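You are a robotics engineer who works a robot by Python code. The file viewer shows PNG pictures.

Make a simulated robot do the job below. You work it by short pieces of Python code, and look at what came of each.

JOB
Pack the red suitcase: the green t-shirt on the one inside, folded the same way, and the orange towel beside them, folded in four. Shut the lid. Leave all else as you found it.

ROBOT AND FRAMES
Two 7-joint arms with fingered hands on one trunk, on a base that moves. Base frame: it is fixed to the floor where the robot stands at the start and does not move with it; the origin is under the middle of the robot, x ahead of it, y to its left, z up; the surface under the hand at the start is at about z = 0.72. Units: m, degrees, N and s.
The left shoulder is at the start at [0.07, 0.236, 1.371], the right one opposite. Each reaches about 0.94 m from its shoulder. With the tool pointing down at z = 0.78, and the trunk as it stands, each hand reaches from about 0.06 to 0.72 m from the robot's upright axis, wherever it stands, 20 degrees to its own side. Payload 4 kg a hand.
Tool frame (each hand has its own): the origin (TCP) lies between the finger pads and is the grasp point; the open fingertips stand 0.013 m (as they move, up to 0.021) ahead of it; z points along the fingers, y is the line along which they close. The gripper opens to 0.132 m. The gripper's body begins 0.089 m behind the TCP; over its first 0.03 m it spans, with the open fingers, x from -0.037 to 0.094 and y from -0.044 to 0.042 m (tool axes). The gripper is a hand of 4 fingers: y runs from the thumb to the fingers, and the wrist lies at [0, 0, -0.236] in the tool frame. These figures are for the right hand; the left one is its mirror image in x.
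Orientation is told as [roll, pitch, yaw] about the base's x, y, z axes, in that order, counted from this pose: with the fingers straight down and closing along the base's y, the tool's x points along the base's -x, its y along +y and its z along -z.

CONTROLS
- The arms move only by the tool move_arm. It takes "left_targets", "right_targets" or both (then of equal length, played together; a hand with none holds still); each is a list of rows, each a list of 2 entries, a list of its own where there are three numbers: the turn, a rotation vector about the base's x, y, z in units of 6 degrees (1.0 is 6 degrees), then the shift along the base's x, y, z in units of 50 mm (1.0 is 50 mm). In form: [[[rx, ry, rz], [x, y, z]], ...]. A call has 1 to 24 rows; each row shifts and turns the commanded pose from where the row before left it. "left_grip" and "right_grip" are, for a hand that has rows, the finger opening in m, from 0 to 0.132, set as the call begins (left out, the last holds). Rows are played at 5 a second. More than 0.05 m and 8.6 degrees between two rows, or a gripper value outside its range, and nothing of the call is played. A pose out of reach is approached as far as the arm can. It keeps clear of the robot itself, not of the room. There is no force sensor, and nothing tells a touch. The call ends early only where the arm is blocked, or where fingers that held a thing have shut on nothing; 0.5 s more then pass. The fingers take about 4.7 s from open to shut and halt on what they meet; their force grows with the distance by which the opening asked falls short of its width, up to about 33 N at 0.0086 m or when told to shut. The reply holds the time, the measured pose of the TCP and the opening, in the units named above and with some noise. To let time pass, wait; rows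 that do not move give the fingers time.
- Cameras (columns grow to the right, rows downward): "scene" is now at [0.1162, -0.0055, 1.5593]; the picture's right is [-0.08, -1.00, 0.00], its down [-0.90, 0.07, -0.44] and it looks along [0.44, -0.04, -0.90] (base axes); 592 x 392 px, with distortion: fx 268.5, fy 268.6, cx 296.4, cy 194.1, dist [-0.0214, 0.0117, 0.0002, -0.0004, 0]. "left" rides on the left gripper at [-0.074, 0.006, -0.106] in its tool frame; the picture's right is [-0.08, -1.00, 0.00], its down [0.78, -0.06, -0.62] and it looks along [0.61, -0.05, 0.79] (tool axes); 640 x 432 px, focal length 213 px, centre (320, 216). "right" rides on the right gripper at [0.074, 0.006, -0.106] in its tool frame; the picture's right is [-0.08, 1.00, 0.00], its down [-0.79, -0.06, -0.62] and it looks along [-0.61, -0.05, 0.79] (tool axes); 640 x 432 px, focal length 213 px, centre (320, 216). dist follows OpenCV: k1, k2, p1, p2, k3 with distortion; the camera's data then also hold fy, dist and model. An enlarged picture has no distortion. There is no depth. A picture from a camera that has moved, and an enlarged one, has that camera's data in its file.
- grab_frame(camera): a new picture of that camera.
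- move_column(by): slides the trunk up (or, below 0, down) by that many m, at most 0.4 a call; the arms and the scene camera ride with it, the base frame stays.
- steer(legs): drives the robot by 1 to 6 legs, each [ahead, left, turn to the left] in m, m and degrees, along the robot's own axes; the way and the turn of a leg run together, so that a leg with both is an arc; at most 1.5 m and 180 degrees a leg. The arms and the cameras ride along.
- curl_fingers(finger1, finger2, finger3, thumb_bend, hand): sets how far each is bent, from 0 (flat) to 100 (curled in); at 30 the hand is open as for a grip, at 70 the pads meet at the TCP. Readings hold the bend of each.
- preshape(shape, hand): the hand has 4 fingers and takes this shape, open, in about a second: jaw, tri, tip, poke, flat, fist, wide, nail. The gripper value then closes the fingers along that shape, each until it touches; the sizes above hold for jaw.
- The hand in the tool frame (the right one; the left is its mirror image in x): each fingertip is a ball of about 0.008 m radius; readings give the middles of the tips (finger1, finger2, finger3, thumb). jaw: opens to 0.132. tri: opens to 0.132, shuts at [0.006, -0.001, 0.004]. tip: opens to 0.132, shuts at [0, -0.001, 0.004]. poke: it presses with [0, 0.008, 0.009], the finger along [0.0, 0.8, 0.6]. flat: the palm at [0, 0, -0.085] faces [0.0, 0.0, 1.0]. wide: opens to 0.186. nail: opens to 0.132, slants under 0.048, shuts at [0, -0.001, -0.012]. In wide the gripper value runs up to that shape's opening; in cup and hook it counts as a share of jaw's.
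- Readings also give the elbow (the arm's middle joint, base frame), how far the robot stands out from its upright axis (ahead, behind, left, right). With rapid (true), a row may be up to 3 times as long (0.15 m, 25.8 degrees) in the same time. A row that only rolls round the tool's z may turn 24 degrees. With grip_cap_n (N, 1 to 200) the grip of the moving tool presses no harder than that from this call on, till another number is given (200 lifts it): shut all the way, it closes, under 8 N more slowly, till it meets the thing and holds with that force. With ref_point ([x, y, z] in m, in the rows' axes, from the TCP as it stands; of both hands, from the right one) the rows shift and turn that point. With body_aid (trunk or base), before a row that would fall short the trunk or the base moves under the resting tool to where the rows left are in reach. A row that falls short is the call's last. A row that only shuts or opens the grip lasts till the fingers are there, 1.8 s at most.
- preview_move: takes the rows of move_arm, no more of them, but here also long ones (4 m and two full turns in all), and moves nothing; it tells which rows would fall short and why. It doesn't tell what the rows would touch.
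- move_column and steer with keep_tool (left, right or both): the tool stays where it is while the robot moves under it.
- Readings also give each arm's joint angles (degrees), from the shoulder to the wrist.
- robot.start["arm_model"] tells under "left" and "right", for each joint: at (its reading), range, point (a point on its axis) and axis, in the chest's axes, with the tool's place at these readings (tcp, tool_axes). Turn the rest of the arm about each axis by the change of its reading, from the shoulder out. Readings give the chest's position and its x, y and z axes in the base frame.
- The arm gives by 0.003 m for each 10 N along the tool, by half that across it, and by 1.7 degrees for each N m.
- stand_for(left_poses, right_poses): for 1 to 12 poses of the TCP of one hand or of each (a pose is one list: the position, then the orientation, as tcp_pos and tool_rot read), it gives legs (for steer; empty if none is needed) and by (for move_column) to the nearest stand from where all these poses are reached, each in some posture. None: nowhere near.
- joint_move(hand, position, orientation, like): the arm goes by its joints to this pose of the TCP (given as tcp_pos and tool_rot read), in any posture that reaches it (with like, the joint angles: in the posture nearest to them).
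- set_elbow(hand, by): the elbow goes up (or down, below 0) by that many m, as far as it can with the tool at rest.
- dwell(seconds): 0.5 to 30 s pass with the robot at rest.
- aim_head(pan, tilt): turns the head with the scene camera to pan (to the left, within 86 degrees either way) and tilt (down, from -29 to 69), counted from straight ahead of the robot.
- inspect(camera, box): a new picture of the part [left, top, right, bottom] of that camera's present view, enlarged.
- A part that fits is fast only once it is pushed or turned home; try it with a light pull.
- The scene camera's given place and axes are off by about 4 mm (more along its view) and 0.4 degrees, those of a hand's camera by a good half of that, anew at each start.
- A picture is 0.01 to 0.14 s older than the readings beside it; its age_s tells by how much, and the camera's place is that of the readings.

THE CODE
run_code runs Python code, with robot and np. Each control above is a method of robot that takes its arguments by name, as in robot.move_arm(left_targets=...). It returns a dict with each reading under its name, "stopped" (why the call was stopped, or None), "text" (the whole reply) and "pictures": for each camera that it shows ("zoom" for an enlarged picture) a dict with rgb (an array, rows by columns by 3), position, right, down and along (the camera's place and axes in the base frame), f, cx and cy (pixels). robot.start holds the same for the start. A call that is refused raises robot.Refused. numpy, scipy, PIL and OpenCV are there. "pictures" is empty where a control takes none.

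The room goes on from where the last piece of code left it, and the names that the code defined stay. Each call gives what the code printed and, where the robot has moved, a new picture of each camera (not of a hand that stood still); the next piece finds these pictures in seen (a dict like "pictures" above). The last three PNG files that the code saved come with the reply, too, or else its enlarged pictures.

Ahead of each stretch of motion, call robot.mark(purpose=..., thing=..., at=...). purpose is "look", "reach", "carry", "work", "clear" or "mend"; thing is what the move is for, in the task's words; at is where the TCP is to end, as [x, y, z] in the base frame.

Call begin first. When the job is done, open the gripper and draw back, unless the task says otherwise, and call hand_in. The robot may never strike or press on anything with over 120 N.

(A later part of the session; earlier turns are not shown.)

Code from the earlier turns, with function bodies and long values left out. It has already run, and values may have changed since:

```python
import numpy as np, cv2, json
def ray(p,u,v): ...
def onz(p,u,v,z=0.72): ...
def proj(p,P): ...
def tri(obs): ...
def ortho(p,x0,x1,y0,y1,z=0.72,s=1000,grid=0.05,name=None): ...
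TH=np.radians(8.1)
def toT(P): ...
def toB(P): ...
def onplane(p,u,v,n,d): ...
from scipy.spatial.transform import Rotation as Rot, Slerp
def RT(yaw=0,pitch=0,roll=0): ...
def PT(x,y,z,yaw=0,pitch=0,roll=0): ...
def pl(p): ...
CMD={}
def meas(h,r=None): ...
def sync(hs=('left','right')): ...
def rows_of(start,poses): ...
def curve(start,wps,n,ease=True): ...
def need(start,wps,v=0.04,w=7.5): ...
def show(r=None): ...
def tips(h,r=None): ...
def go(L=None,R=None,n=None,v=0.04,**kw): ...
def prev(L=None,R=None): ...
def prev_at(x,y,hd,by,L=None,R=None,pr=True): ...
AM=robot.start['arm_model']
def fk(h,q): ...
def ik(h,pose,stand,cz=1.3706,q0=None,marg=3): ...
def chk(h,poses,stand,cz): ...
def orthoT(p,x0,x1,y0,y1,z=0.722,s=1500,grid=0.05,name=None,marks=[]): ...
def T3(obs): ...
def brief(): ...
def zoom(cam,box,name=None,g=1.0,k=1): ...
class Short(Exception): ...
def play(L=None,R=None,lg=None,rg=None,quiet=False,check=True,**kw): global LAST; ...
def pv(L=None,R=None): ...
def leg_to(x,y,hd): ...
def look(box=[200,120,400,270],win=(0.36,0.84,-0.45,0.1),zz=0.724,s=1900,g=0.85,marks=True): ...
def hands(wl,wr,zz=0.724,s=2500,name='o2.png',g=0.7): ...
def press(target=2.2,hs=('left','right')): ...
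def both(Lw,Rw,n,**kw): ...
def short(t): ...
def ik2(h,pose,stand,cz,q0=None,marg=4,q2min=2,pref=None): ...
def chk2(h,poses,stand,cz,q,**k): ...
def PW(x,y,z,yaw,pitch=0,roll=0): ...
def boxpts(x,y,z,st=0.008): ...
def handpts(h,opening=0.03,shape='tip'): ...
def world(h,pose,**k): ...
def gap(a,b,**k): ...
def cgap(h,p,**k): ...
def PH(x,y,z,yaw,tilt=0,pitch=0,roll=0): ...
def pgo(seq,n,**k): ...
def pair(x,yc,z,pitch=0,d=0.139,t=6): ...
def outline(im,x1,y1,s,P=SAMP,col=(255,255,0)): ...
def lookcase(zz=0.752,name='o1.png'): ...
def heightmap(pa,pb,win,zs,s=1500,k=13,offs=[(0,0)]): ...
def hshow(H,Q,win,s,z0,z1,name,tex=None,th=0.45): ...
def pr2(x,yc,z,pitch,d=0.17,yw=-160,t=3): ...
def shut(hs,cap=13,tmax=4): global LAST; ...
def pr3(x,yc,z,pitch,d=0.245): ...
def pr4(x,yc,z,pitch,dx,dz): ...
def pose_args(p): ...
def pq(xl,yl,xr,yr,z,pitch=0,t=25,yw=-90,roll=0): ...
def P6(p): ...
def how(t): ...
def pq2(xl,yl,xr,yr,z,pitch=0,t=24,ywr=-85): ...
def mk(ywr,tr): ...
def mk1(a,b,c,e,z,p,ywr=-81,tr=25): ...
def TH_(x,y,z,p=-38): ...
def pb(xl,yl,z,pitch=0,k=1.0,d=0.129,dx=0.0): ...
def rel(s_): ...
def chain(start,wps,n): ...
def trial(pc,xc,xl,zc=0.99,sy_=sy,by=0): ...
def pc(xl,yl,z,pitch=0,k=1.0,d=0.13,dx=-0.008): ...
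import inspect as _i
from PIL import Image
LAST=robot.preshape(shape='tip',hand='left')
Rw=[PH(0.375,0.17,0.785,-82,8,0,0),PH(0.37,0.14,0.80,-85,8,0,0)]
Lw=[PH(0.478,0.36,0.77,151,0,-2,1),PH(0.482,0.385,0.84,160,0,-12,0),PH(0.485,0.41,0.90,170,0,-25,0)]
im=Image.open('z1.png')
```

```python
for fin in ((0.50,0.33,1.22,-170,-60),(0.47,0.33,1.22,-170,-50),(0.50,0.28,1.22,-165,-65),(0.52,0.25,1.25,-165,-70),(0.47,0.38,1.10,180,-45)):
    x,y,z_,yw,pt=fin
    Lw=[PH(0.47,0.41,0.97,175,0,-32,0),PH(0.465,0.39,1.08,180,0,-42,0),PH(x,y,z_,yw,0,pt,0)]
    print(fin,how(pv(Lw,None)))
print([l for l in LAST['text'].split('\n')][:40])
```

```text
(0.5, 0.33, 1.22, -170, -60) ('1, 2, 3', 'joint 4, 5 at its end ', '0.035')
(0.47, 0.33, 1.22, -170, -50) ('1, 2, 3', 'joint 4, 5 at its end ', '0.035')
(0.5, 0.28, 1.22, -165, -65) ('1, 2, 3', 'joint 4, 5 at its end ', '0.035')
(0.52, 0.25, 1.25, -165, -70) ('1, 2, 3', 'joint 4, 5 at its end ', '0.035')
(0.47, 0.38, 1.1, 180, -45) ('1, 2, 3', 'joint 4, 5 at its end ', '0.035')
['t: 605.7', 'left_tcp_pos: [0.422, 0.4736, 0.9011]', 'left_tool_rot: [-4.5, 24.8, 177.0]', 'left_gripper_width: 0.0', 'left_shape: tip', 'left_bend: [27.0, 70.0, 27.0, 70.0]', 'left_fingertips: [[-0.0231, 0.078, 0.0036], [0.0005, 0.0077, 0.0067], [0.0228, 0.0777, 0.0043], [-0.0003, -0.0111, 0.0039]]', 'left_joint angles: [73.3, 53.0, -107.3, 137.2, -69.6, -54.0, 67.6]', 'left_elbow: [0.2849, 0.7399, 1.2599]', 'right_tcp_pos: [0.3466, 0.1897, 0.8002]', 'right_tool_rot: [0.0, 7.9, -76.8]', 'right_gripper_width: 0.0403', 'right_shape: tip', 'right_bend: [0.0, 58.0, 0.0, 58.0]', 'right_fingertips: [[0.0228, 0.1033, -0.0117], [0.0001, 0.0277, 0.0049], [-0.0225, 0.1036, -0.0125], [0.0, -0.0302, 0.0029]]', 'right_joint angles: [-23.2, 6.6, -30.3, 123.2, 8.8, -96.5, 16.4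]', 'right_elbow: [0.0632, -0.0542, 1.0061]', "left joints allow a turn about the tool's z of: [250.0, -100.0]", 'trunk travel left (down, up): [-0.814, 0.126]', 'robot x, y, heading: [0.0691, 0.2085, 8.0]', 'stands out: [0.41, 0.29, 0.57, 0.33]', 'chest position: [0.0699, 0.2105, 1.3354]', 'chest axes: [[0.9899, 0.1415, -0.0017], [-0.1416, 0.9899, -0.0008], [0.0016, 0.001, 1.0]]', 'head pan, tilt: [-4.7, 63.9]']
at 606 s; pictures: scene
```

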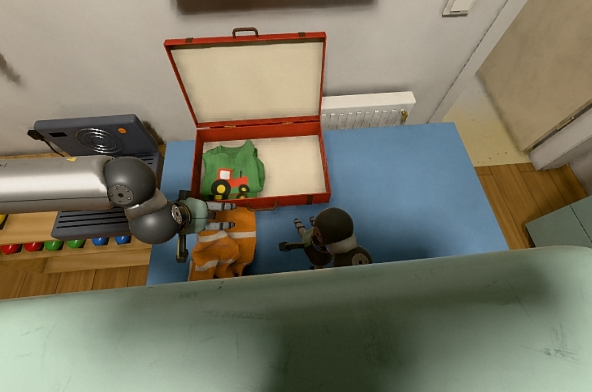

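```python
st=toB([-0.05,-0.10,0]); print(st)
for fin in ((0.47,0.0,1.22,-170,-60),(0.47,-0.05,1.25,-170,-70),(0.45,-0.05,1.25,-175,-80)):
    x,y,z_,yw,pt=fin
    Lw=[CMD['left'],PH(0.455,0.40,0.98,175,0,-35,0),PH(0.44,0.37,1.10,180,0,-48,0),PH(0.44,0.25,1.21,-175,0,-58,0),PH(x,y,z_,yw,0,pt,0)]
    print(fin,how(prev_at(st[0],st[1],8.1,0,Lw,None,False)))
```

```text
[-0.0354 -0.106   0.    ]
(0.47, 0.0, 1.22, -170, -60) ('4, 5', 'joint 4 at its end (1 ', '0.057')
(0.47, -0.05, 1.25, -170, -70) ('4, 5', 'joint 4 at its end (1 ', '0.057')
(0.45, -0.05, 1.25, -175, -80) ('4, 5', 'joint 4 at its end (1 ', '0.057')
at 606 s; pictures: scene
```

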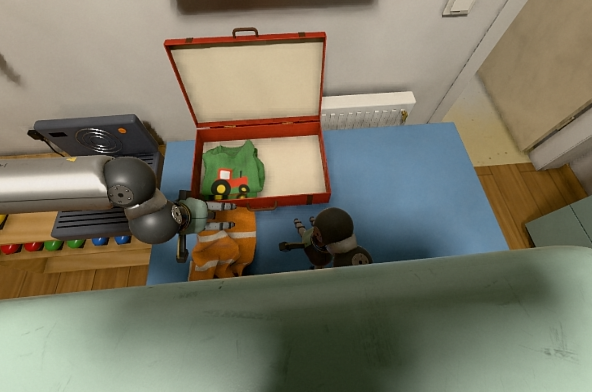

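```python
for bx in (-0.05,-0.09):
  st=toB([bx,-0.10,0])
  for mid,fin in (((0.47,0.25,1.17,-172,-45),(0.56,-0.03,1.25,-165,-65)),((0.47,0.25,1.20,-172,-45),(0.58,-0.03,1.25,-170,-75)),((0.48,0.25,1.22,-172,-40),(0.55,-0.03,1.25,-170,-60))):
    Lw=[CMD['left'],PH(0.46,0.40,0.98,175,0,-32,0),PH(0.455,0.37,1.10,180,0,-40,0),PH(*mid[:4],0,mid[4],0),PH(0.50,0.08,1.24,-170,0,-52,0),PH(*fin[:4],0,fin[4],0)]
    print(bx,fin,how(prev_at(st[0],st[1],8.1,0,Lw,None,False)))
```

```text
-0.05 (0.56, -0.03, 1.25, -165, -65) OK
-0.05 (0.58, -0.03, 1.25, -170, -75) OK
-0.05 (0.55, -0.03, 1.25, -170, -60) OK
-0.09 (0.56, -0.03, 1.25, -165, -65) OK
-0.09 (0.58, -0.03, 1.25, -170, -75) OK
-0.09 (0.55, -0.03, 1.25, -170, -60) OK
at 606 s; pictures: scene
```

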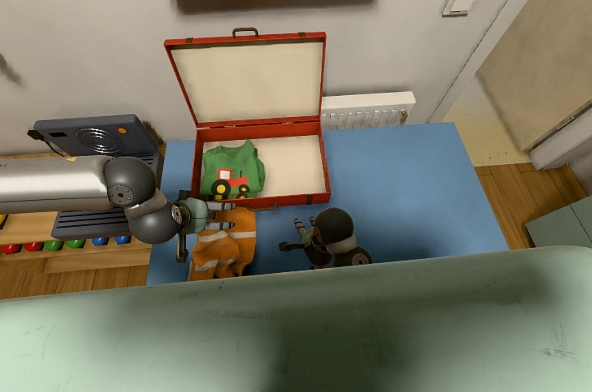

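```python
st=toB([-0.06,-0.09,0])
robot.mark(purpose='carry',thing='orange towel',at=[float(v) for v in toB([0.56,-0.03,1.25])])
LAST=robot.steer(legs=[leg_to(st[0],st[1],8.1)],keep_tool='left'); sync(); show()
print(toT([LAST['robot x, y, heading'][0],LAST['robot x, y, heading'][1],0]))
```

```text
t 613.0 stopped None base [-0.0449, -0.0891, 8.1] chest z 1.3344
  left T [0.4857 0.4102 0.9006] rpy [ -4.5  24.8 168.7] err mm [0. 0. 0.] w 0.0 bend [27.0, 70.0, 27.0, 70.0] q [78.2, 78.4, -103.6, 96.9, -40.6, -12.0, 3.5]
  right T [ 0.2125 -0.1451  0.7999] rpy [  0.    7.9 -85. ] err mm [0. 0. 0.] w 0.0403 bend [0.0, 58.0, 0.0, 58.0] q [-23.3, 6.6, -30.2, 123.3, 8.8, -96.6, 16.3]
[-0.057  -0.0819  0.    ]
at 613 s; pictures: scene, right
```

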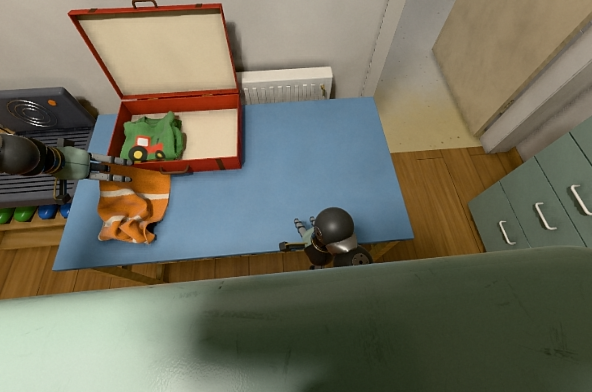

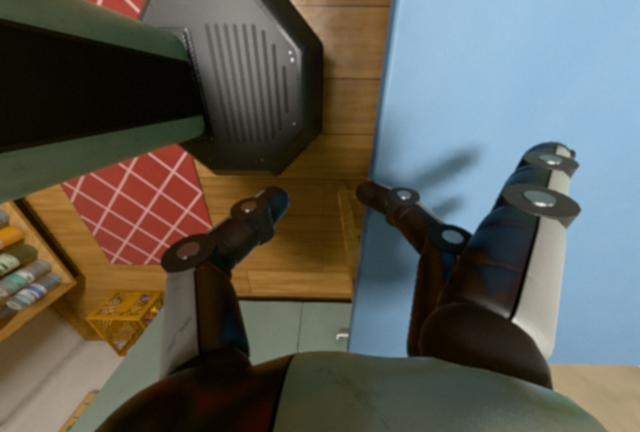

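```python
Lw=[PH(0.445,0.415,0.96,173,0,-30,0),PH(0.44,0.39,1.08,180,0,-38,0),PH(0.455,0.32,1.19,-174,0,-44,0)]
go(Lw,None,n=13)
zt=zoom('scene',[0,100,240,259],'z1.png')
im=Image.open('z1.png'); im.resize((im.width*2,im.height*2),Image.LANCZOS).save('z1.png')
```

```text
t 616.1 stopped None base [-0.0448, -0.089, 8.1] chest z 1.3344
  left T [0.4551 0.3202 1.1905] rpy [   6.    43.8 -171.5] err mm [0.  0.2 0.5] w 0.0 bend [27.0, 70.0, 27.0, 70.0] q [98.4, 91.6, -77.7, 133.2, -71.7, -15.1, 45.3]
  right T [ 0.2126 -0.1449  0.7999] rpy [  0.    7.9 -85. ] err mm [0.1 0.2 0. ] w 0.0403 bend [0.0, 58.0, 0.0, 58.0] q [-23.2, 6.5, -30.2, 123.3, 8.8, -96.6, 16.3]
at 617 s; pictures: scene, left, z1.png
```

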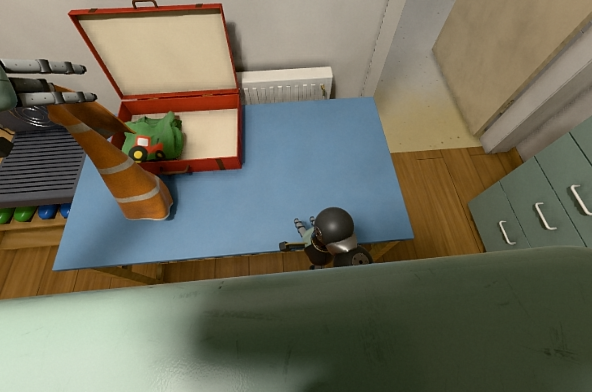

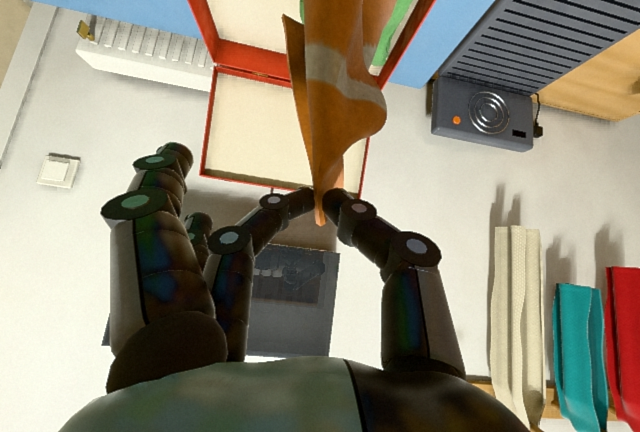

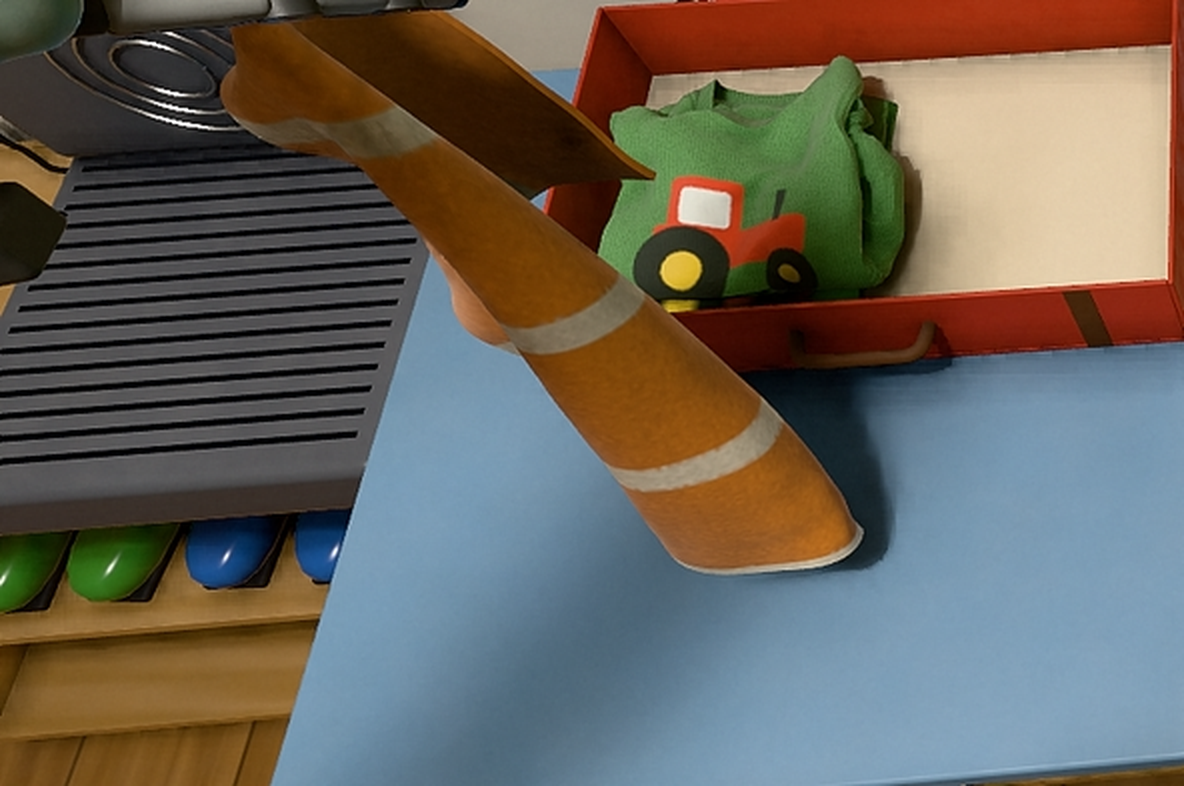

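```python
pl=robot.grab_frame(camera='left')['pictures']['left']
print('B',T3([(zt,655/2,177/2),(pl,283,14)]))
print('bottom on z', [toT(onz(zt,862/2,535/2,zz)) for zz in (0.73,0.76,0.79)])
Lw=[PH(0.47,0.20,1.23,-172,0,-48,0),PH(0.50,0.07,1.245,-170,0,-54,0),PH(0.54,-0.04,1.25,-170,0,-62,0)]
Rw=[PH(0.27,-0.20,0.85,-88,10,-10,0),PH(0.36,-0.27,0.92,-95,15,-25,0),PH(0.44,-0.30,0.99,-100,20,-40,0)]
print(how(pv(Lw,Rw)))
both(Lw,Rw,14)
zt=zoom('scene',[150,0,400,250],'z1.png')
im=Image.open('z1.png'); im.resize((im.width*2,im.height*2),Image.LANCZOS).save('z1.png')
```

```text
B (array([0.497 , 0.2684, 1.0102]), array([0.0049, 0.0049]))
bottom on z [array([0.4206, 0.2716, 0.73  ]), array([0.4067, 0.2579, 0.76  ]), array([0.3928, 0.2443, 0.79  ])]
OK
t 625.4 stopped None base [-0.0448, -0.089, 8.1] chest z 1.334
  left T [ 0.5402 -0.041   1.2509] rpy [  18.4   60.5 -159. ] err mm [ 0.4 -1.   0.9] w 0.0 bend [27.0, 70.0, 27.0, 70.0] q [136.5, 9.8, -119.0, 123.8, -71.7, -30.2, 123.3]
  right T [ 0.4397 -0.3002  0.9904] rpy [ 42.9  21.4 -84.1] err mm [-0.3 -0.3  0.4] w 0.0401 bend [0.0, 58.0, 0.0, 58.0] q [2.1, -9.5, 2.3, 131.2, 82.7, -104.0, -80.2]
at 626 s; pictures: scene, right, left, z1.png
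```

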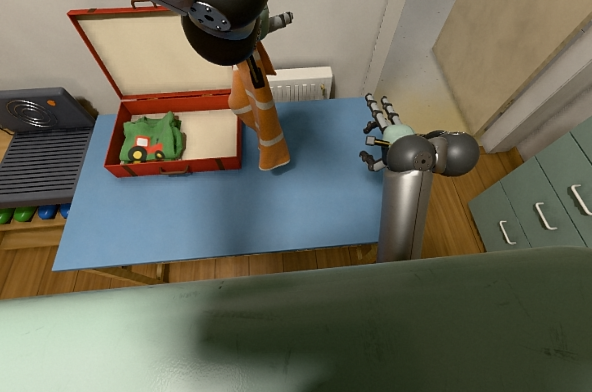

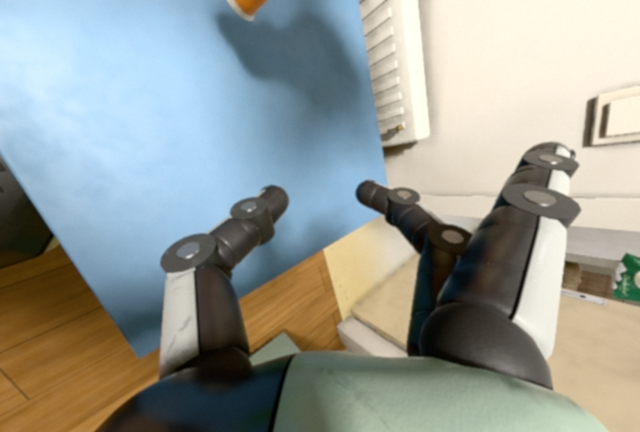

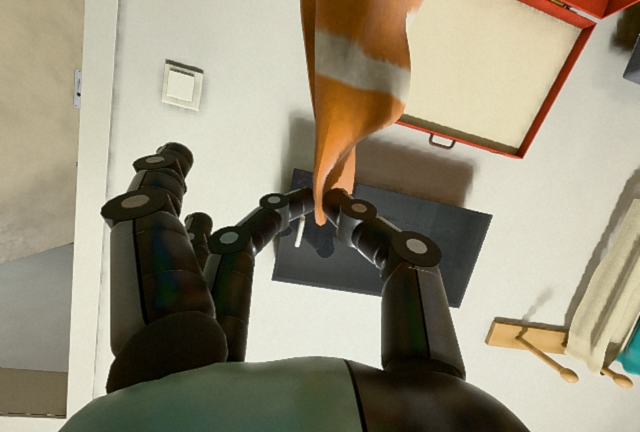

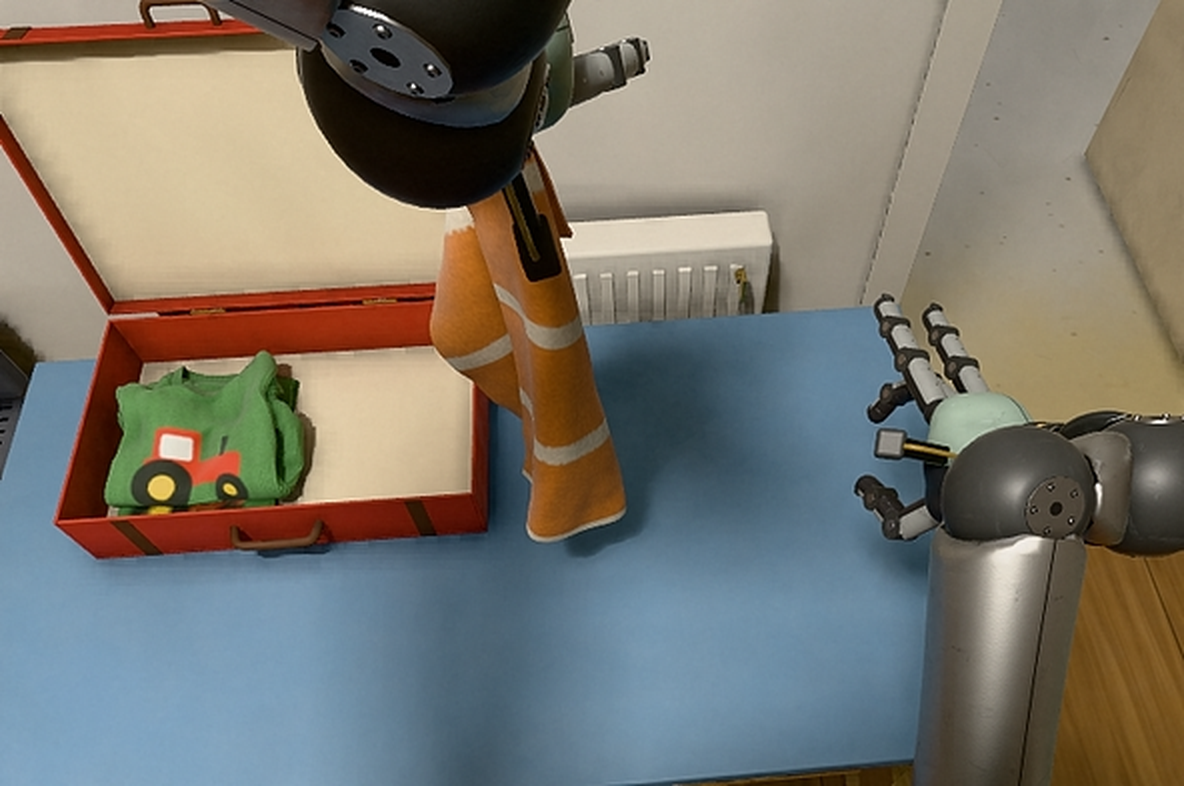

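```python
def RZ(p,a,pos=None): return (toB(pos) if pos is not None else p[0],Rot.from_euler('z',a,degrees=True)*p[1])
o,d=ray(zt,572/2,237/2)
A=meas('left')[0]
for s in np.arange(0.6,0.85,0.03): print(toT(o+s*d),round(np.linalg.norm(o+s*d-A),3))
base=PH(0.54,-0.04,1.25,-170,0,-62,0)
for a in (-50,-65,-80):
  for x in (0.50,0.54):
    Lw=[RZ(base,a/2,[(x+0.54)/2,-0.045,1.24]),RZ(base,a,[x,-0.05,1.23])]
    print(a,x,how(pv(Lw,None)))
for yw in (-90,-70,-55):
  for tl in (55,70):
    Rw=[PH(0.47,-0.30,1.02,(yw-95)/2,40,-20,0),PH(0.52,-0.24,1.06,yw,tl,0,0),PH(0.53,-0.13,1.06,yw,tl,0,0)]
    print(yw,tl,how(pv(None,Rw)))
```

```text
[ 0.5167 -0.0736  1.1386] 0.119
[ 0.5397 -0.0727  1.1194] 0.135
[ 0.5628 -0.0718  1.1002] 0.155
[ 0.5858 -0.0708  1.081 ] 0.178
[ 0.6088 -0.0699  1.0618] 0.203
[ 0.6318 -0.069   1.0426] 0.229
[ 0.6549 -0.0681  1.0234] 0.256
[ 0.6779 -0.0672  1.0042] 0.284
[ 0.7009 -0.0663  0.985 ] 0.312
-50 0.5 OK
-50 0.54 OK
-65 0.5 OK
-65 0.54 OK
-80 0.5 OK
-80 0.54 OK
-90 55 ('1, 2, 3', 'the arm would meet the', '0.028')
-90 70 ('1, 2, 3', 'the arm would meet the', '0.028')
-70 55 ('1, 2, 3', 'the arm would meet the', '0.03')
-70 70 ('1, 2, 3', 'the arm would meet the', '0.03')
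-55 55 ('1, 2, 3', 'the arm would meet the', '0.031')
-55 70 ('1, 2, 3', 'the arm would meet the', '0.031')
at 633 s; pictures: scene
```

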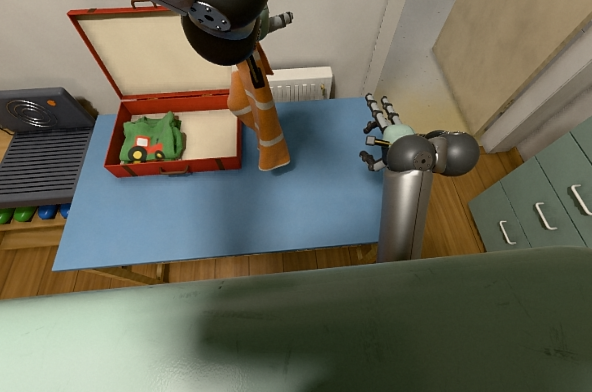

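```python
print(AM['right']['range'],AM['left']['range'])
stand=tuple(LAST['robot x, y, heading']); cz=LAST['chest position'][2]
for yw,tl in ((-90,60),(-65,60),(-55,70)):
    P=PH(0.53,-0.135,1.05,yw,tl,0,0)
    for q0 in ([30,50,-70,110,0,0,0],[20,30,-50,110,40,-30,-30],[50,70,-80,110,-60,30,60]):
        q,e,a=ik2('right',P,stand,cz,q0); print(yw,tl,q.round(0),round(e,1),round(a,1),fk('right',q)[2][3].round(2))
print(robot.preview_move(right_targets=rows_of(CMD['right'],[PH(0.52,-0.24,1.06,-65,60,0,0)]))['text'])
```

```text
[[-66.0, 170.0], [-23.0, 147.0], [-147.0, 147.0], [2.0, 144.0], [-84.0, 84.0], [-115.0, 115.0], [-172.0, 172.0]] [[-66.0, 170.0], [-23.0, 147.0], [-147.0, 147.0], [2.0, 144.0], [-84.0, 84.0], [-115.0, 115.0], [-172.0, 172.0]]
-90 60 [ 57.  39. -54.  82. -65.  23. 126.] 0.0 0.0 [ 0.32 -0.44 -0.14]
-90 60 [  23.    2.  -30.  117.   80. -111.  -23.] 28.9 39.3 [ 0.23 -0.23 -0.31]
-90 60 [ 60.  41. -60.  84. -60.  26. 129.] 0.0 0.0 [ 0.32 -0.44 -0.12]
-65 60 [  85.   21. -101.   48.  -72.   65.   97.] 0.0 0.0 [ 0.4  -0.33 -0.03]
-65 60 [  23.    2.  -32.  114.   80. -111.  -43.] 36.1 54.7 [ 0.23 -0.23 -0.31]
-65 60 [  86.   22. -102.   50.  -69.   66.  100.] 0.0 0.0 [ 0.4  -0.34 -0.03]
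-55 70 [  86.   14. -125.   39.  -35.   96.  117.] 0.0 0.0 [ 0.41 -0.29 -0.04]
-55 70 [  22.    2.  -32.  115.   80. -111.  -47.] 45.1 67.5 [ 0.22 -0.23 -0.31]
-55 70 [  86.   13. -125.   38.  -36.   96.  116.] 0.0 0.0 [ 0.41 -0.29 -0.04]
right hand would fall short: row 1 (row 1: the arm would meet the robot's body; short by 0.104 m and 58.0 degrees; another posture of the arm reaches the last pose; with body_aid the robot looks for a place from which the rows are in reach)
right fingertips at the last pose, as now bent (base frame): [[0.634, -0.107, 1.086], [0.57, -0.145, 1.058], [0.647, -0.126, 1.046], [0.522, -0.178, 1.059]]
at 634 s; pictures: scene
```

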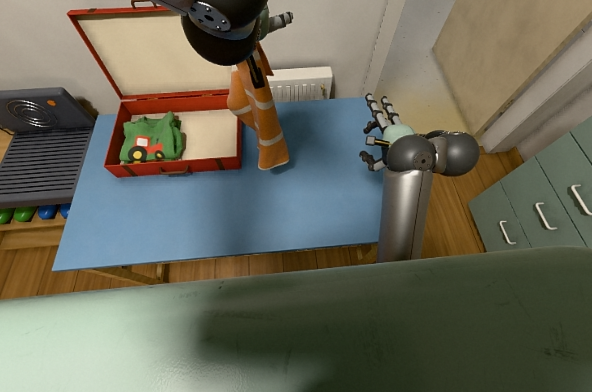

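```python
for yw,tl in ((-100,55),(-110,55),(-120,60),(-135,60)):
    P=PH(0.53,-0.135,1.05,yw,tl,0,0)
    for q0 in ([20,30,-60,110,40,-40,50],):
        q,e,a=ik2('right',P,stand,cz,q0); print(yw,tl,q.round(0),round(e,1),round(a,1),fk('right',q)[2][3].round(2))
    dirv=(Rot.from_euler('z',-TH)*P[1]).apply([0,0,-1]); pre=np.array([0.53,-0.135,1.05])-0.09*dirv
    Rw=[PH(0.45,-0.26,0.99,-135,15,-35,0),PH(0.46,-0.22,1.03,-135,45,-15,0),PH(*pre,yw,tl,0,0),P]
    print('   ',dirv.round(2),how(pv(None,Rw)))
for a in (-90,-105,-120):
    Lw=[RZ(base,a/2,[0.53,-0.045,1.24]),RZ(base,a,[0.52,-0.05,1.23])]
    print(a,how(pv(Lw,None)))
```

```text
-100 55 [ 53.  42. -50.  94. -62.  10. 139.] 0.0 0.0 [ 0.3  -0.45 -0.15]
    [ 0.14  0.81 -0.57] ('1, 2, 3,', 'the arm would meet the', '0.041')
-110 55 [ 44.  42. -42. 102. -60.  -2. 146.] 0.0 0.0 [ 0.27 -0.45 -0.18]
    [ 0.28  0.77 -0.57] ('1, 2, 3,', 'the arm would meet the', '0.041')
-120 60 [ 33.  42. -35. 109. -52. -11. 149.] 0.0 0.0 [ 0.24 -0.46 -0.21]
    [ 0.43  0.75 -0.5 ] ('1, 2, 3,', 'the arm would meet the', '0.041')
-135 60 [ 23.  36. -27. 118. -50. -32. 152.] 0.0 0.0 [ 0.21 -0.43 -0.26]
    [ 0.61  0.61 -0.5 ] ('1, 2, 3,', 'the arm would meet the', '0.041')
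-90 OK
-105 OK
-120 OK
at 634 s; pictures: scene
```

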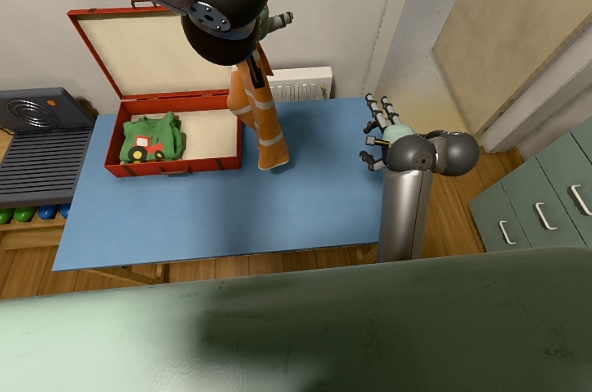

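```python
def sols(h,P,n=60,stand_=None,cz_=None,seed=0):
    rng=np.random.default_rng(seed); rg=np.array(AM[h]['range']); out=[]
    for i in range(n):
        q0=np.array([rng.uniform(-20,90),rng.uniform(0,80),rng.uniform(-110,10),rng.uniform(60,130),rng.uniform(-80,80),rng.uniform(-100,40),rng.uniform(-150,150)])
        q,e,a=ik2(h,P,stand_ or stand,cz_ or cz,q0)
        if e<1 and a<0.5 and all(np.abs(q-o).max()>14 for o in out): out.append(q)
    return sorted(out,key=lambda q:(q[5]>0,q[1]))
for yw,tl in ((-100,45),(-115,45),(-115,60),(-130,55)):
    P=PH(0.53,-0.135,1.05,yw,tl,0,0); print(yw,tl)
    for q in sols('right',P,40): print('    ',q.round(0),fk('right',q)[2][3].round(2))
```

```text
-100 45
     [ 52.  33. -39.  91. -80.  -4. 140.] [ 0.32 -0.41 -0.16]
     [ 60.  39. -53.  93. -70.   4. 144.] [ 0.32 -0.43 -0.13]
     [ 78.  45. -83.  97. -50.  14. 153.] [ 0.33 -0.46 -0.05]
-115 45
     [ 44.  32. -31. 102. -79. -18. 154.] [ 0.3  -0.41 -0.2 ]
     [ 53.  41. -48. 104. -66. -10. 159.] [ 0.3  -0.44 -0.15]
     [ 63.  46. -64. 105. -56.  -6. 163.] [ 0.31 -0.46 -0.11]
     [ 73.  48. -78. 106. -48.  -2. 167.] [ 0.31 -0.47 -0.07]
-115 60
     [ 29.  31. -19. 104. -69. -12. 139.] [ 0.24 -0.4  -0.25]
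     [ 39.  45. -42. 106. -50.  -3. 148.] [ 0.25 -0.47 -0.18]
     [ 51.  52. -60. 107. -38.   0. 153.] [ 0.26 -0.49 -0.14]
     [ 70.  55. -87. 108. -23.   4. 161.] [ 0.28 -0.5  -0.07]
-130 55
     [ 26.  29. -20. 113. -67. -31. 154.] [ 0.23 -0.4  -0.26]
     [ 37.  43. -41. 115. -51. -25. 161.] [ 0.25 -0.46 -0.2 ]
     [ 48.  50. -56. 116. -41. -21. 166.] [ 0.26 -0.48 -0.15]
at 634 s; pictures: none, as the robot has not moved
```

```python
Pp=PH(0.47,-0.23,1.09,-118,50,0,0)
for w1 in (PH(0.47,-0.31,0.99,-105,10,-15,0),PH(0.50,-0.32,1.0,-105,12,-5,0),PH(0.48,-0.34,1.0,-100,15,-10,0),PH(0.5,-0.36,1.02,-110,5,-10,0)):
  for w2 in (PH(0.49,-0.30,1.05,-115,30,0,0),PH(0.50,-0.33,1.07,-115,30,0,0)):
    print(how(pv(None,curve(CMD['right'],[w1,w2,Pp],12))))
```

```text
('6, 7, 8,', 'joint 6 at its end (1 ', '0.011')
('6, 7, 8,', 'joint 6 at its end (1 ', '0.021')
('5, 6, 7,', 'joint 6 at its end (1 ', '0.004')
('5, 6, 7,', 'joint 6 at its end (1 ', '0.005')
('5, 6, 7,', 'joint 6 at its end (1 ', '0.008')
('5, 6, 7,', 'joint 6 at its end (1 ', '0.009')
('5, 6, 7,', 'joint 6 at its end (1 ', '0.006')
('5, 6, 7,', 'joint 6 at its end (1 ', '0.008')
at 634 s; pictures: scene
```

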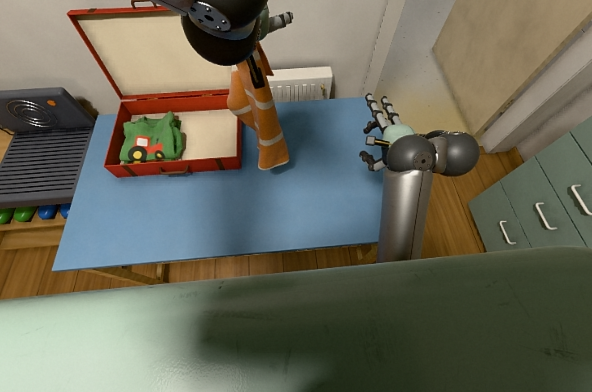

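```python
Lw=[RZ(base,-50,[0.54,-0.04,1.24]),RZ(base,-100,[0.54,-0.04,1.235])]
robot.mark(purpose='work',thing='orange towel',at=[float(v) for v in Lw[-1][0]])
go(Lw,None,n=14)
LAST=robot.dwell(seconds=1.0)
zt=zoom('scene',[200,20,400,190],'z1.png')
im=Image.open('z1.png'); im.resize((im.width*2,im.height*2),Image.LANCZOS).save('z1.png')
pl=robot.grab_frame(camera='left')['pictures']['left']
Image.fromarray(pl['rgb']).resize((1280,864)).save('left.png')
```

```text
Traceback (most recent call last):
  File "code259", line 3, in <module>
    go(Lw,None,n=14)
    ~~^^^^^^^^^^^^^^
  File "code5", line 69, in go
    return play(curve(CMD['left'],L,n) if L else None,curve(CMD['right'],R,n) if R else None,**kw)
  File "code22", line 23, in play
    LAST=robot.move_arm(**a)
Refused: row 6 steps farther than a row can; nothing moved
at 634 s; pictures: scene
```

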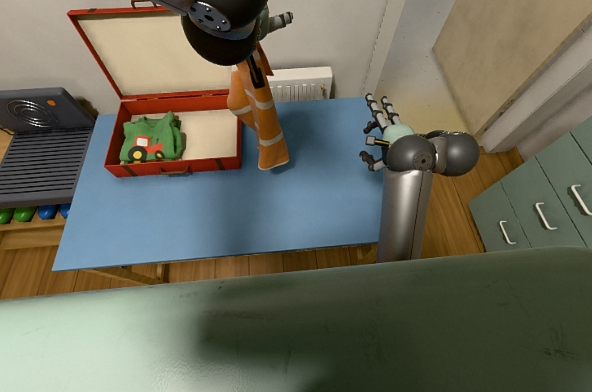

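```python
go(Lw,None,n=17)
zt=zoom('scene',[200,20,400,190],'z1.png')
im=Image.open('z1.png'); im.resize((im.width*2,im.height*2),Image.LANCZOS).save('z1.png')
pl=robot.grab_frame(camera='left')['pictures']['left']
Image.fromarray(pl['rgb']).resize((1280,864)).save('left.png')
```

```text
t 638.4 stopped None base [-0.0448, -0.089, 8.1] chest z 1.3351
  left T [ 0.5408 -0.0393  1.2361] rpy [ 18.4  60.6 100.9] err mm [0.7 0.8 1.1] w 0.0 bend [27.0, 68.0, 27.0, 70.0] q [113.9, 39.7, -122.7, 84.8, -6.6, 59.1, 1.5]
  right T [ 0.4402 -0.2998  0.9901] rpy [ 42.8  21.3 -84.2] err mm [0.2 0.2 0.1] w 0.0401 bend [0.0, 58.0, 0.0, 58.0] q [2.1, -9.7, 2.5, 131.1, 82.8, -103.9, -80.6]
at 640 s; pictures: scene, left, z1.png, left.png
```

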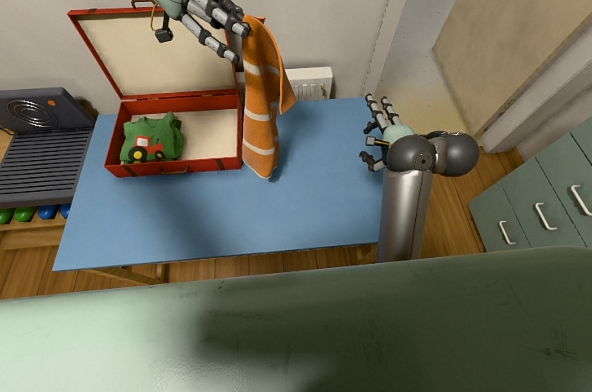

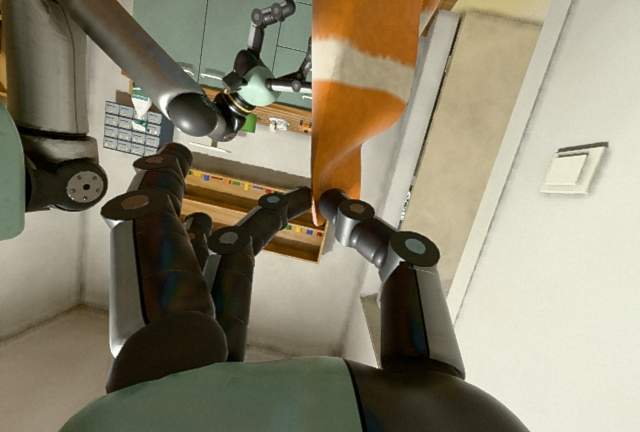

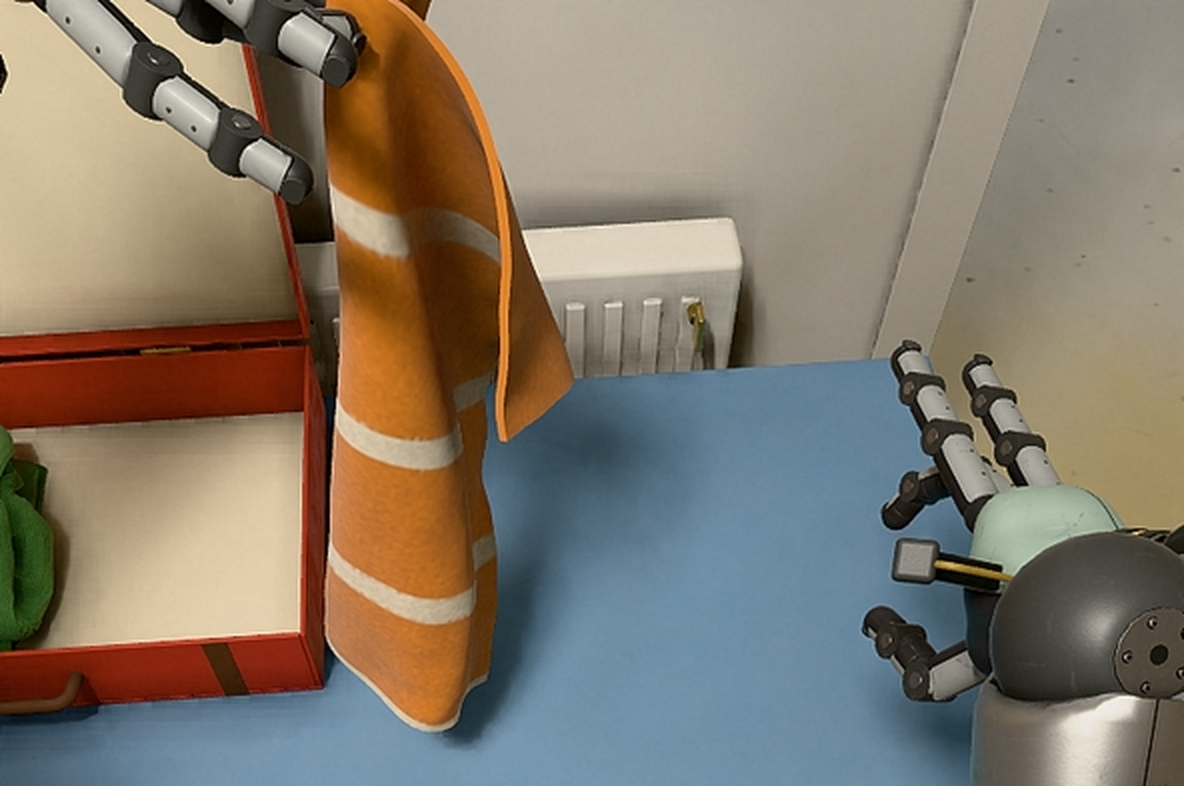

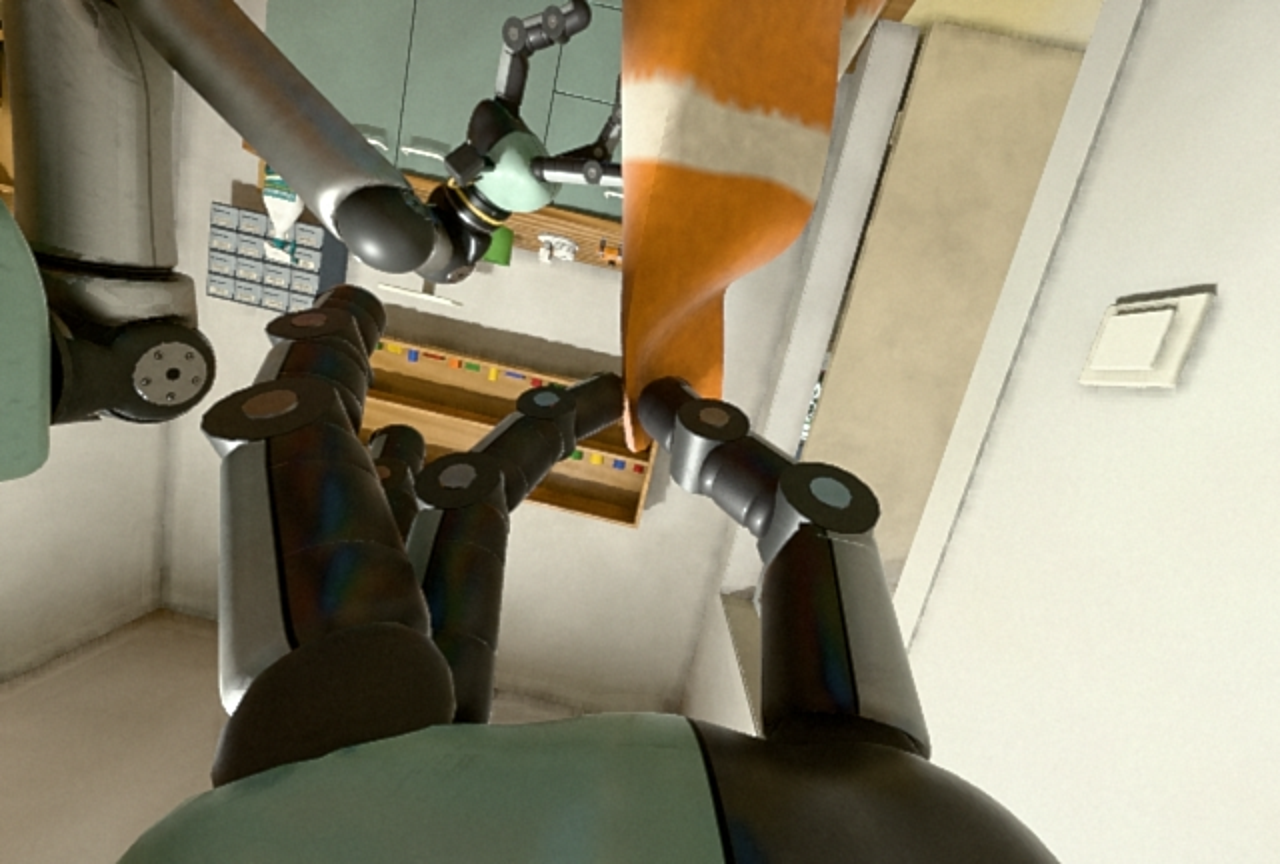

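```python
A=meas('left')[0]
o,d=ray(zt,505/2,440/2); o2,d2=ray(zt,574/2,380/2); o3,d3=ray(zt,505/2,250/2)
for s in np.arange(0.60,0.74,0.02): print(toT(o+s*d),round(np.linalg.norm(o+s*d-A),3),'|',toT(o2+(s+0.05)*d2),'|',toT(o3+(s-0.04)*d3))
zt2=zoom('scene',[255,50,325,130],'z1.png')
im=Image.open('z1.png'); im.resize((im.width*2,im.height*2),Image.LANCZOS).save('z1.png')
pr_=robot.grab_frame(camera='right')['pictures']['right']; print(proj(pr_,np.array([o+0.66*d])))
```

```text
[ 0.4618 -0.092   1.0812] 0.182 | [ 0.5141 -0.1287  1.0635] | [ 0.4869 -0.0977  1.1654]
[ 0.4753 -0.0921  1.0664] 0.189 | [ 0.5281 -0.1299  1.0493] | [ 0.5023 -0.098   1.1526]
[ 0.4888 -0.0921  1.0517] 0.199 | [ 0.5422 -0.1311  1.0352] | [ 0.5177 -0.0982  1.1398]
[ 0.5023 -0.0922  1.0369] 0.21 | [ 0.5563 -0.1323  1.021 ] | [ 0.533  -0.0985  1.127 ]
[ 0.5158 -0.0922  1.0222] 0.222 | [ 0.5704 -0.1335  1.0069] | [ 0.5484 -0.0988  1.1142]
[ 0.5293 -0.0923  1.0074] 0.235 | [ 0.5844 -0.1346  0.9927] | [ 0.5638 -0.099   1.1014]
[ 0.5429 -0.0923  0.9927] 0.249 | [ 0.5985 -0.1358  0.9785] | [ 0.5791 -0.0993  1.0886]
[ 0.5564 -0.0924  0.9779] 0.264 | [ 0.6126 -0.137   0.9644] | [ 0.5945 -0.0995  1.0758]
[[ 404.2721 -521.0231]]
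at 640 s; pictures: z1.png
```

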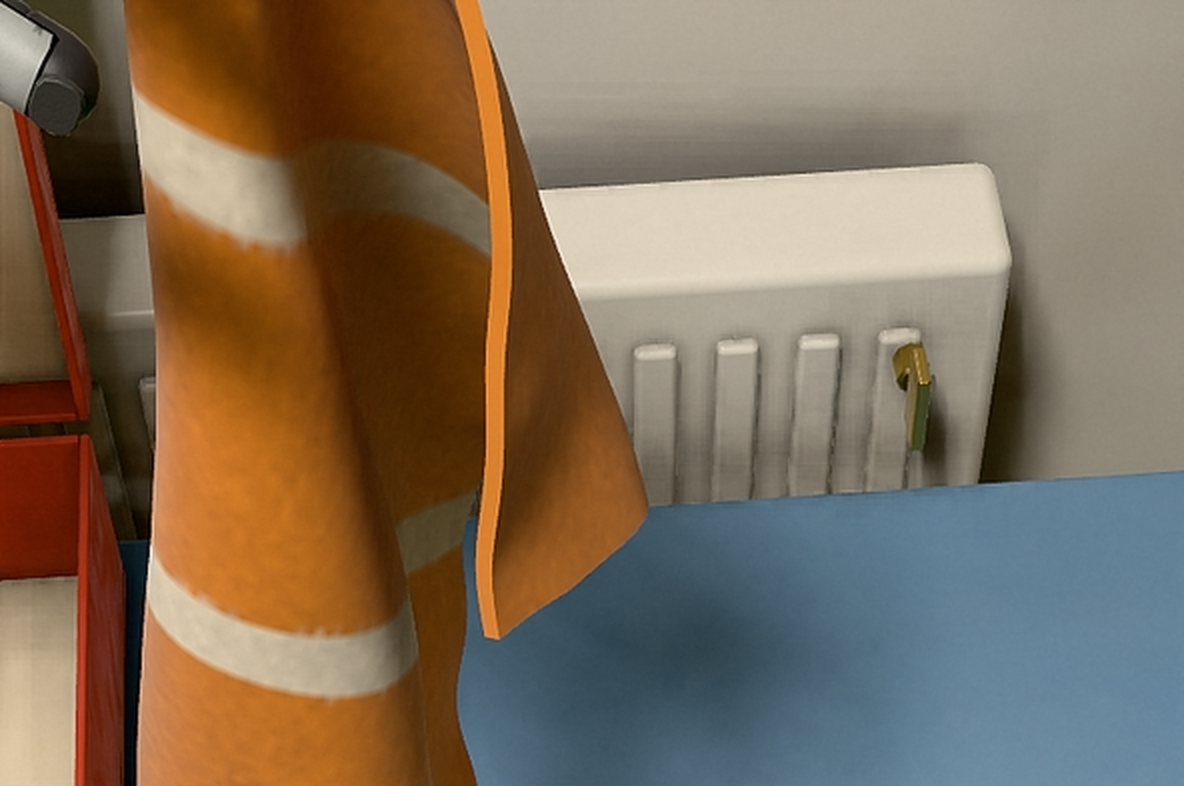

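```python
def Bat(a,s=0.65):
    v=toT(o+s*d)-toT(A); R_=Rot.from_euler('z',a+100,degrees=True); return np.array([0.54,-0.04,1.236])+R_.apply(v)
for a in (-30,-15,0):
    print(a,Bat(a),how(pv(curve(CMD['left'],[RZ(base,(a-100)/2,[0.54,-0.04,1.236]),RZ(base,a,[0.54,-0.04,1.236])],12),None)))
for yw,tl in ((-150,60),(-140,60),(-160,65),(-140,70)):
    dirv=(Rot.from_euler('z',-TH)*PH(0,0,0,yw,tl)[1]).apply([0,0,-1])
    Bp=Bat(-20)+np.array([0,0,0.01]); P=PH(*(Bp+0.012*dirv),yw,tl); Pp=PH(*(Bp-0.09*dirv),yw,tl)
    print(yw,tl,toT(Pp[0]),[q.round(0).tolist() for q in sols('right',P,14)])
    for w1 in (PH(0.46,-0.26,1.02,-135,20,-35,0),PH(0.48,-0.28,1.02,-130,10,-40,0)):
        print('    ',how(pv(None,curve(CMD['right'],[w1,Pp,P],12))))
```

```text
-30 [ 0.5742 -0.1005  1.0442] OK
-15 [ 0.5887 -0.0896  1.0442] OK
0 [ 0.5999 -0.0753  1.0442] OK
-150 60 [ 0.5167 -0.1326  1.0992] [[19.0, 10.0, -21.0, 109.0, -34.0, -56.0, 127.0], [33.0, 28.0, -42.0, 110.0, -30.0, -50.0, 151.0], [46.0, 35.0, -60.0, 110.0, -26.0, -46.0, 164.0], [84.0, 38.0, -107.0, 110.0, -12.0, -41.0, -168.0]]
     ('1, 2, 3,', 'the arm would meet the', '0.001')
     ('1, 2, 3,', 'the arm would meet the', '0.006')
-140 60 [ 0.5245 -0.1438  1.0992] [[23.0, 13.0, -18.0, 105.0, -51.0, -46.0, 136.0], [40.0, 34.0, -48.0, 107.0, -36.0, -35.0, 156.0], [96.0, 36.0, -124.0, 108.0, -2.0, -27.0, -168.0], [52.0, 40.0, -65.0, 107.0, -28.0, -32.0, 165.0]]
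     ('1, 2, 3,', 'the arm would meet the', '0.001')
     ('1, 2, 3,', 'the arm would meet the', '0.006')
-160 65 [ 0.5076 -0.1216  1.0923] [[16.0, 11.0, -34.0, 111.0, 4.0, -56.0, 108.0], [26.0, 24.0, -48.0, 111.0, 3.0, -56.0, 128.0], [37.0, 31.0, -60.0, 111.0, 2.0, -56.0, 143.0], [83.0, 34.0, -111.0, 111.0, -2.0, -56.0, -168.0]]
     ('1, 2, 3,', 'the arm would meet the', '0.002')
     ('1, 2, 3,', 'the arm would meet the', '0.007')
-140 70 [ 0.5194 -0.148   1.085 ] [[16.0, 13.0, -17.0, 106.0, -38.0, -36.0, 123.0], [24.0, 27.0, -34.0, 107.0, -26.0, -31.0, 135.0], [35.0, 37.0, -52.0, 108.0, -17.0, -28.0, 145.0], [46.0, 42.0, -68.0, 108.0, -9.0, -27.0, 153.0]]
     ('1, 2, 3,', 'the arm would meet the', '0.002')
     ('1, 2, 3,', 'the arm would meet the', '0.006')
at 640 s; pictures: scene
```

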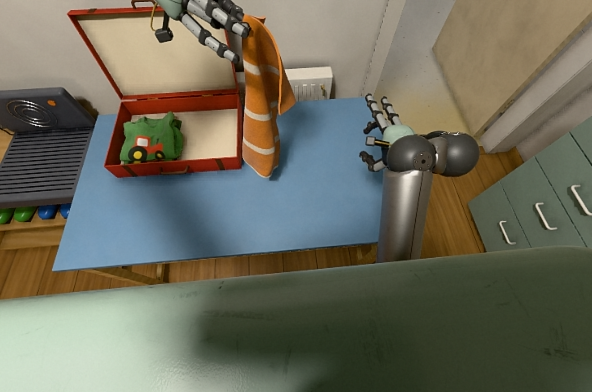

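```python
go([RZ(base,-58,[0.535,-0.04,1.236]),RZ(base,-15,[0.53,-0.04,1.236])],None,n=15)
yw,tl=-137,65
dirv=(Rot.from_euler('z',-TH)*PH(0,0,0,yw,tl)[1]).apply([0,0,-1])
Bp=Bat(-15)+np.array([-0.01,0,0.005]); Pp=PH(*(Bp-0.12*dirv),yw,tl); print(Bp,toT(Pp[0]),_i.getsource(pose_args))
print([q.round(0).tolist() for q in sols('right',Pp,20)])
zt=zoom('scene',[220,20,360,140],'z1.png')
```

```text
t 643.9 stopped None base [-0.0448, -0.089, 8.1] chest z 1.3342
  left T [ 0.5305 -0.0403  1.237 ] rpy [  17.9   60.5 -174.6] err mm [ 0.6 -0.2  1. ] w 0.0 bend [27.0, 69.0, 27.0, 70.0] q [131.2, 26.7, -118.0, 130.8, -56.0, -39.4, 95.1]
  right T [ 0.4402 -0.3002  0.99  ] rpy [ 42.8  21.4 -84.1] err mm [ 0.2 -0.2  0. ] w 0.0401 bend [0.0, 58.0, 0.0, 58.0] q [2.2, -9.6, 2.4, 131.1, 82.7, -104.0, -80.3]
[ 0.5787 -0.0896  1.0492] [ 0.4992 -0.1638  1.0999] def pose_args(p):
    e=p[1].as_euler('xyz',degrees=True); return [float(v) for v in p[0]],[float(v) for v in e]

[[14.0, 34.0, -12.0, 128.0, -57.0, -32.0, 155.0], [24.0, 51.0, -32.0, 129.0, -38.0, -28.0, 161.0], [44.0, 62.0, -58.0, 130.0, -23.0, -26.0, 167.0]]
at 645 s; pictures: scene, left, z1.png
```

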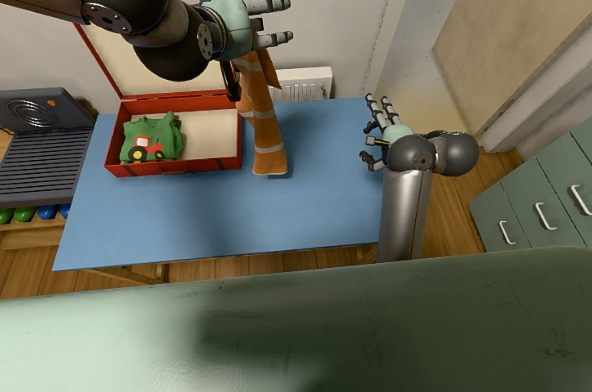

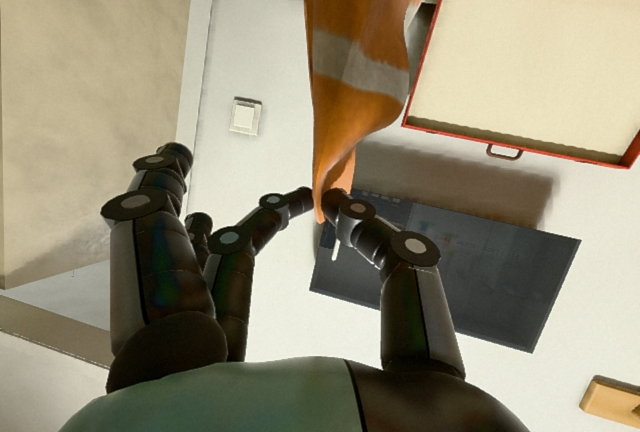

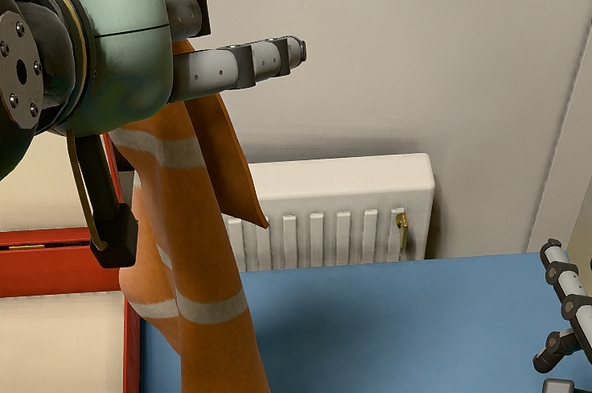

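```python
yw,tl=-138,72
dirv=(Rot.from_euler('z',-TH)*PH(0,0,0,yw,tl)[1]).apply([0,0,-1])
ob,db=ray(zt,268,228)
for s_ in (0.68,0.71,0.74): print(toT(ob+s_*db),np.linalg.norm(ob+s_*db-meas('left')[0]).round(3))
Bp=np.array([0.58,-0.09,1.05]); Pp=PH(*(Bp-0.11*dirv),yw,tl); P=PH(*(Bp+0.015*dirv),yw,tl)
print(toT(Pp[0]),gap(CMD['left'],Pp,opening=0.05,shape='tip'),gap(CMD['left'],P,opening=0.05,shape='tip'))
S=sols('right',Pp,20); print([q.round(0).tolist() for q in S])
```

```text
[ 0.5561 -0.0979  1.0623] 0.186
[ 0.5782 -0.0982  1.042 ] 0.209
[ 0.6003 -0.0985  1.0217] 0.234
[ 0.5023 -0.16    1.084 ] 0.061095573601991866 0.057471609224457126
[[3.0, 25.0, -5.0, 126.0, -49.0, -29.0, 137.0], [14.0, 49.0, -30.0, 127.0, -23.0, -25.0, 147.0], [30.0, 59.0, -53.0, 128.0, -10.0, -24.0, 152.0], [50.0, 64.0, -78.0, 128.0, 1.0, -23.0, 156.0], [67.0, 64.0, -99.0, 128.0, 9.0, -24.0, 159.0]]
at 645 s; pictures: none, as the robot has not moved
```

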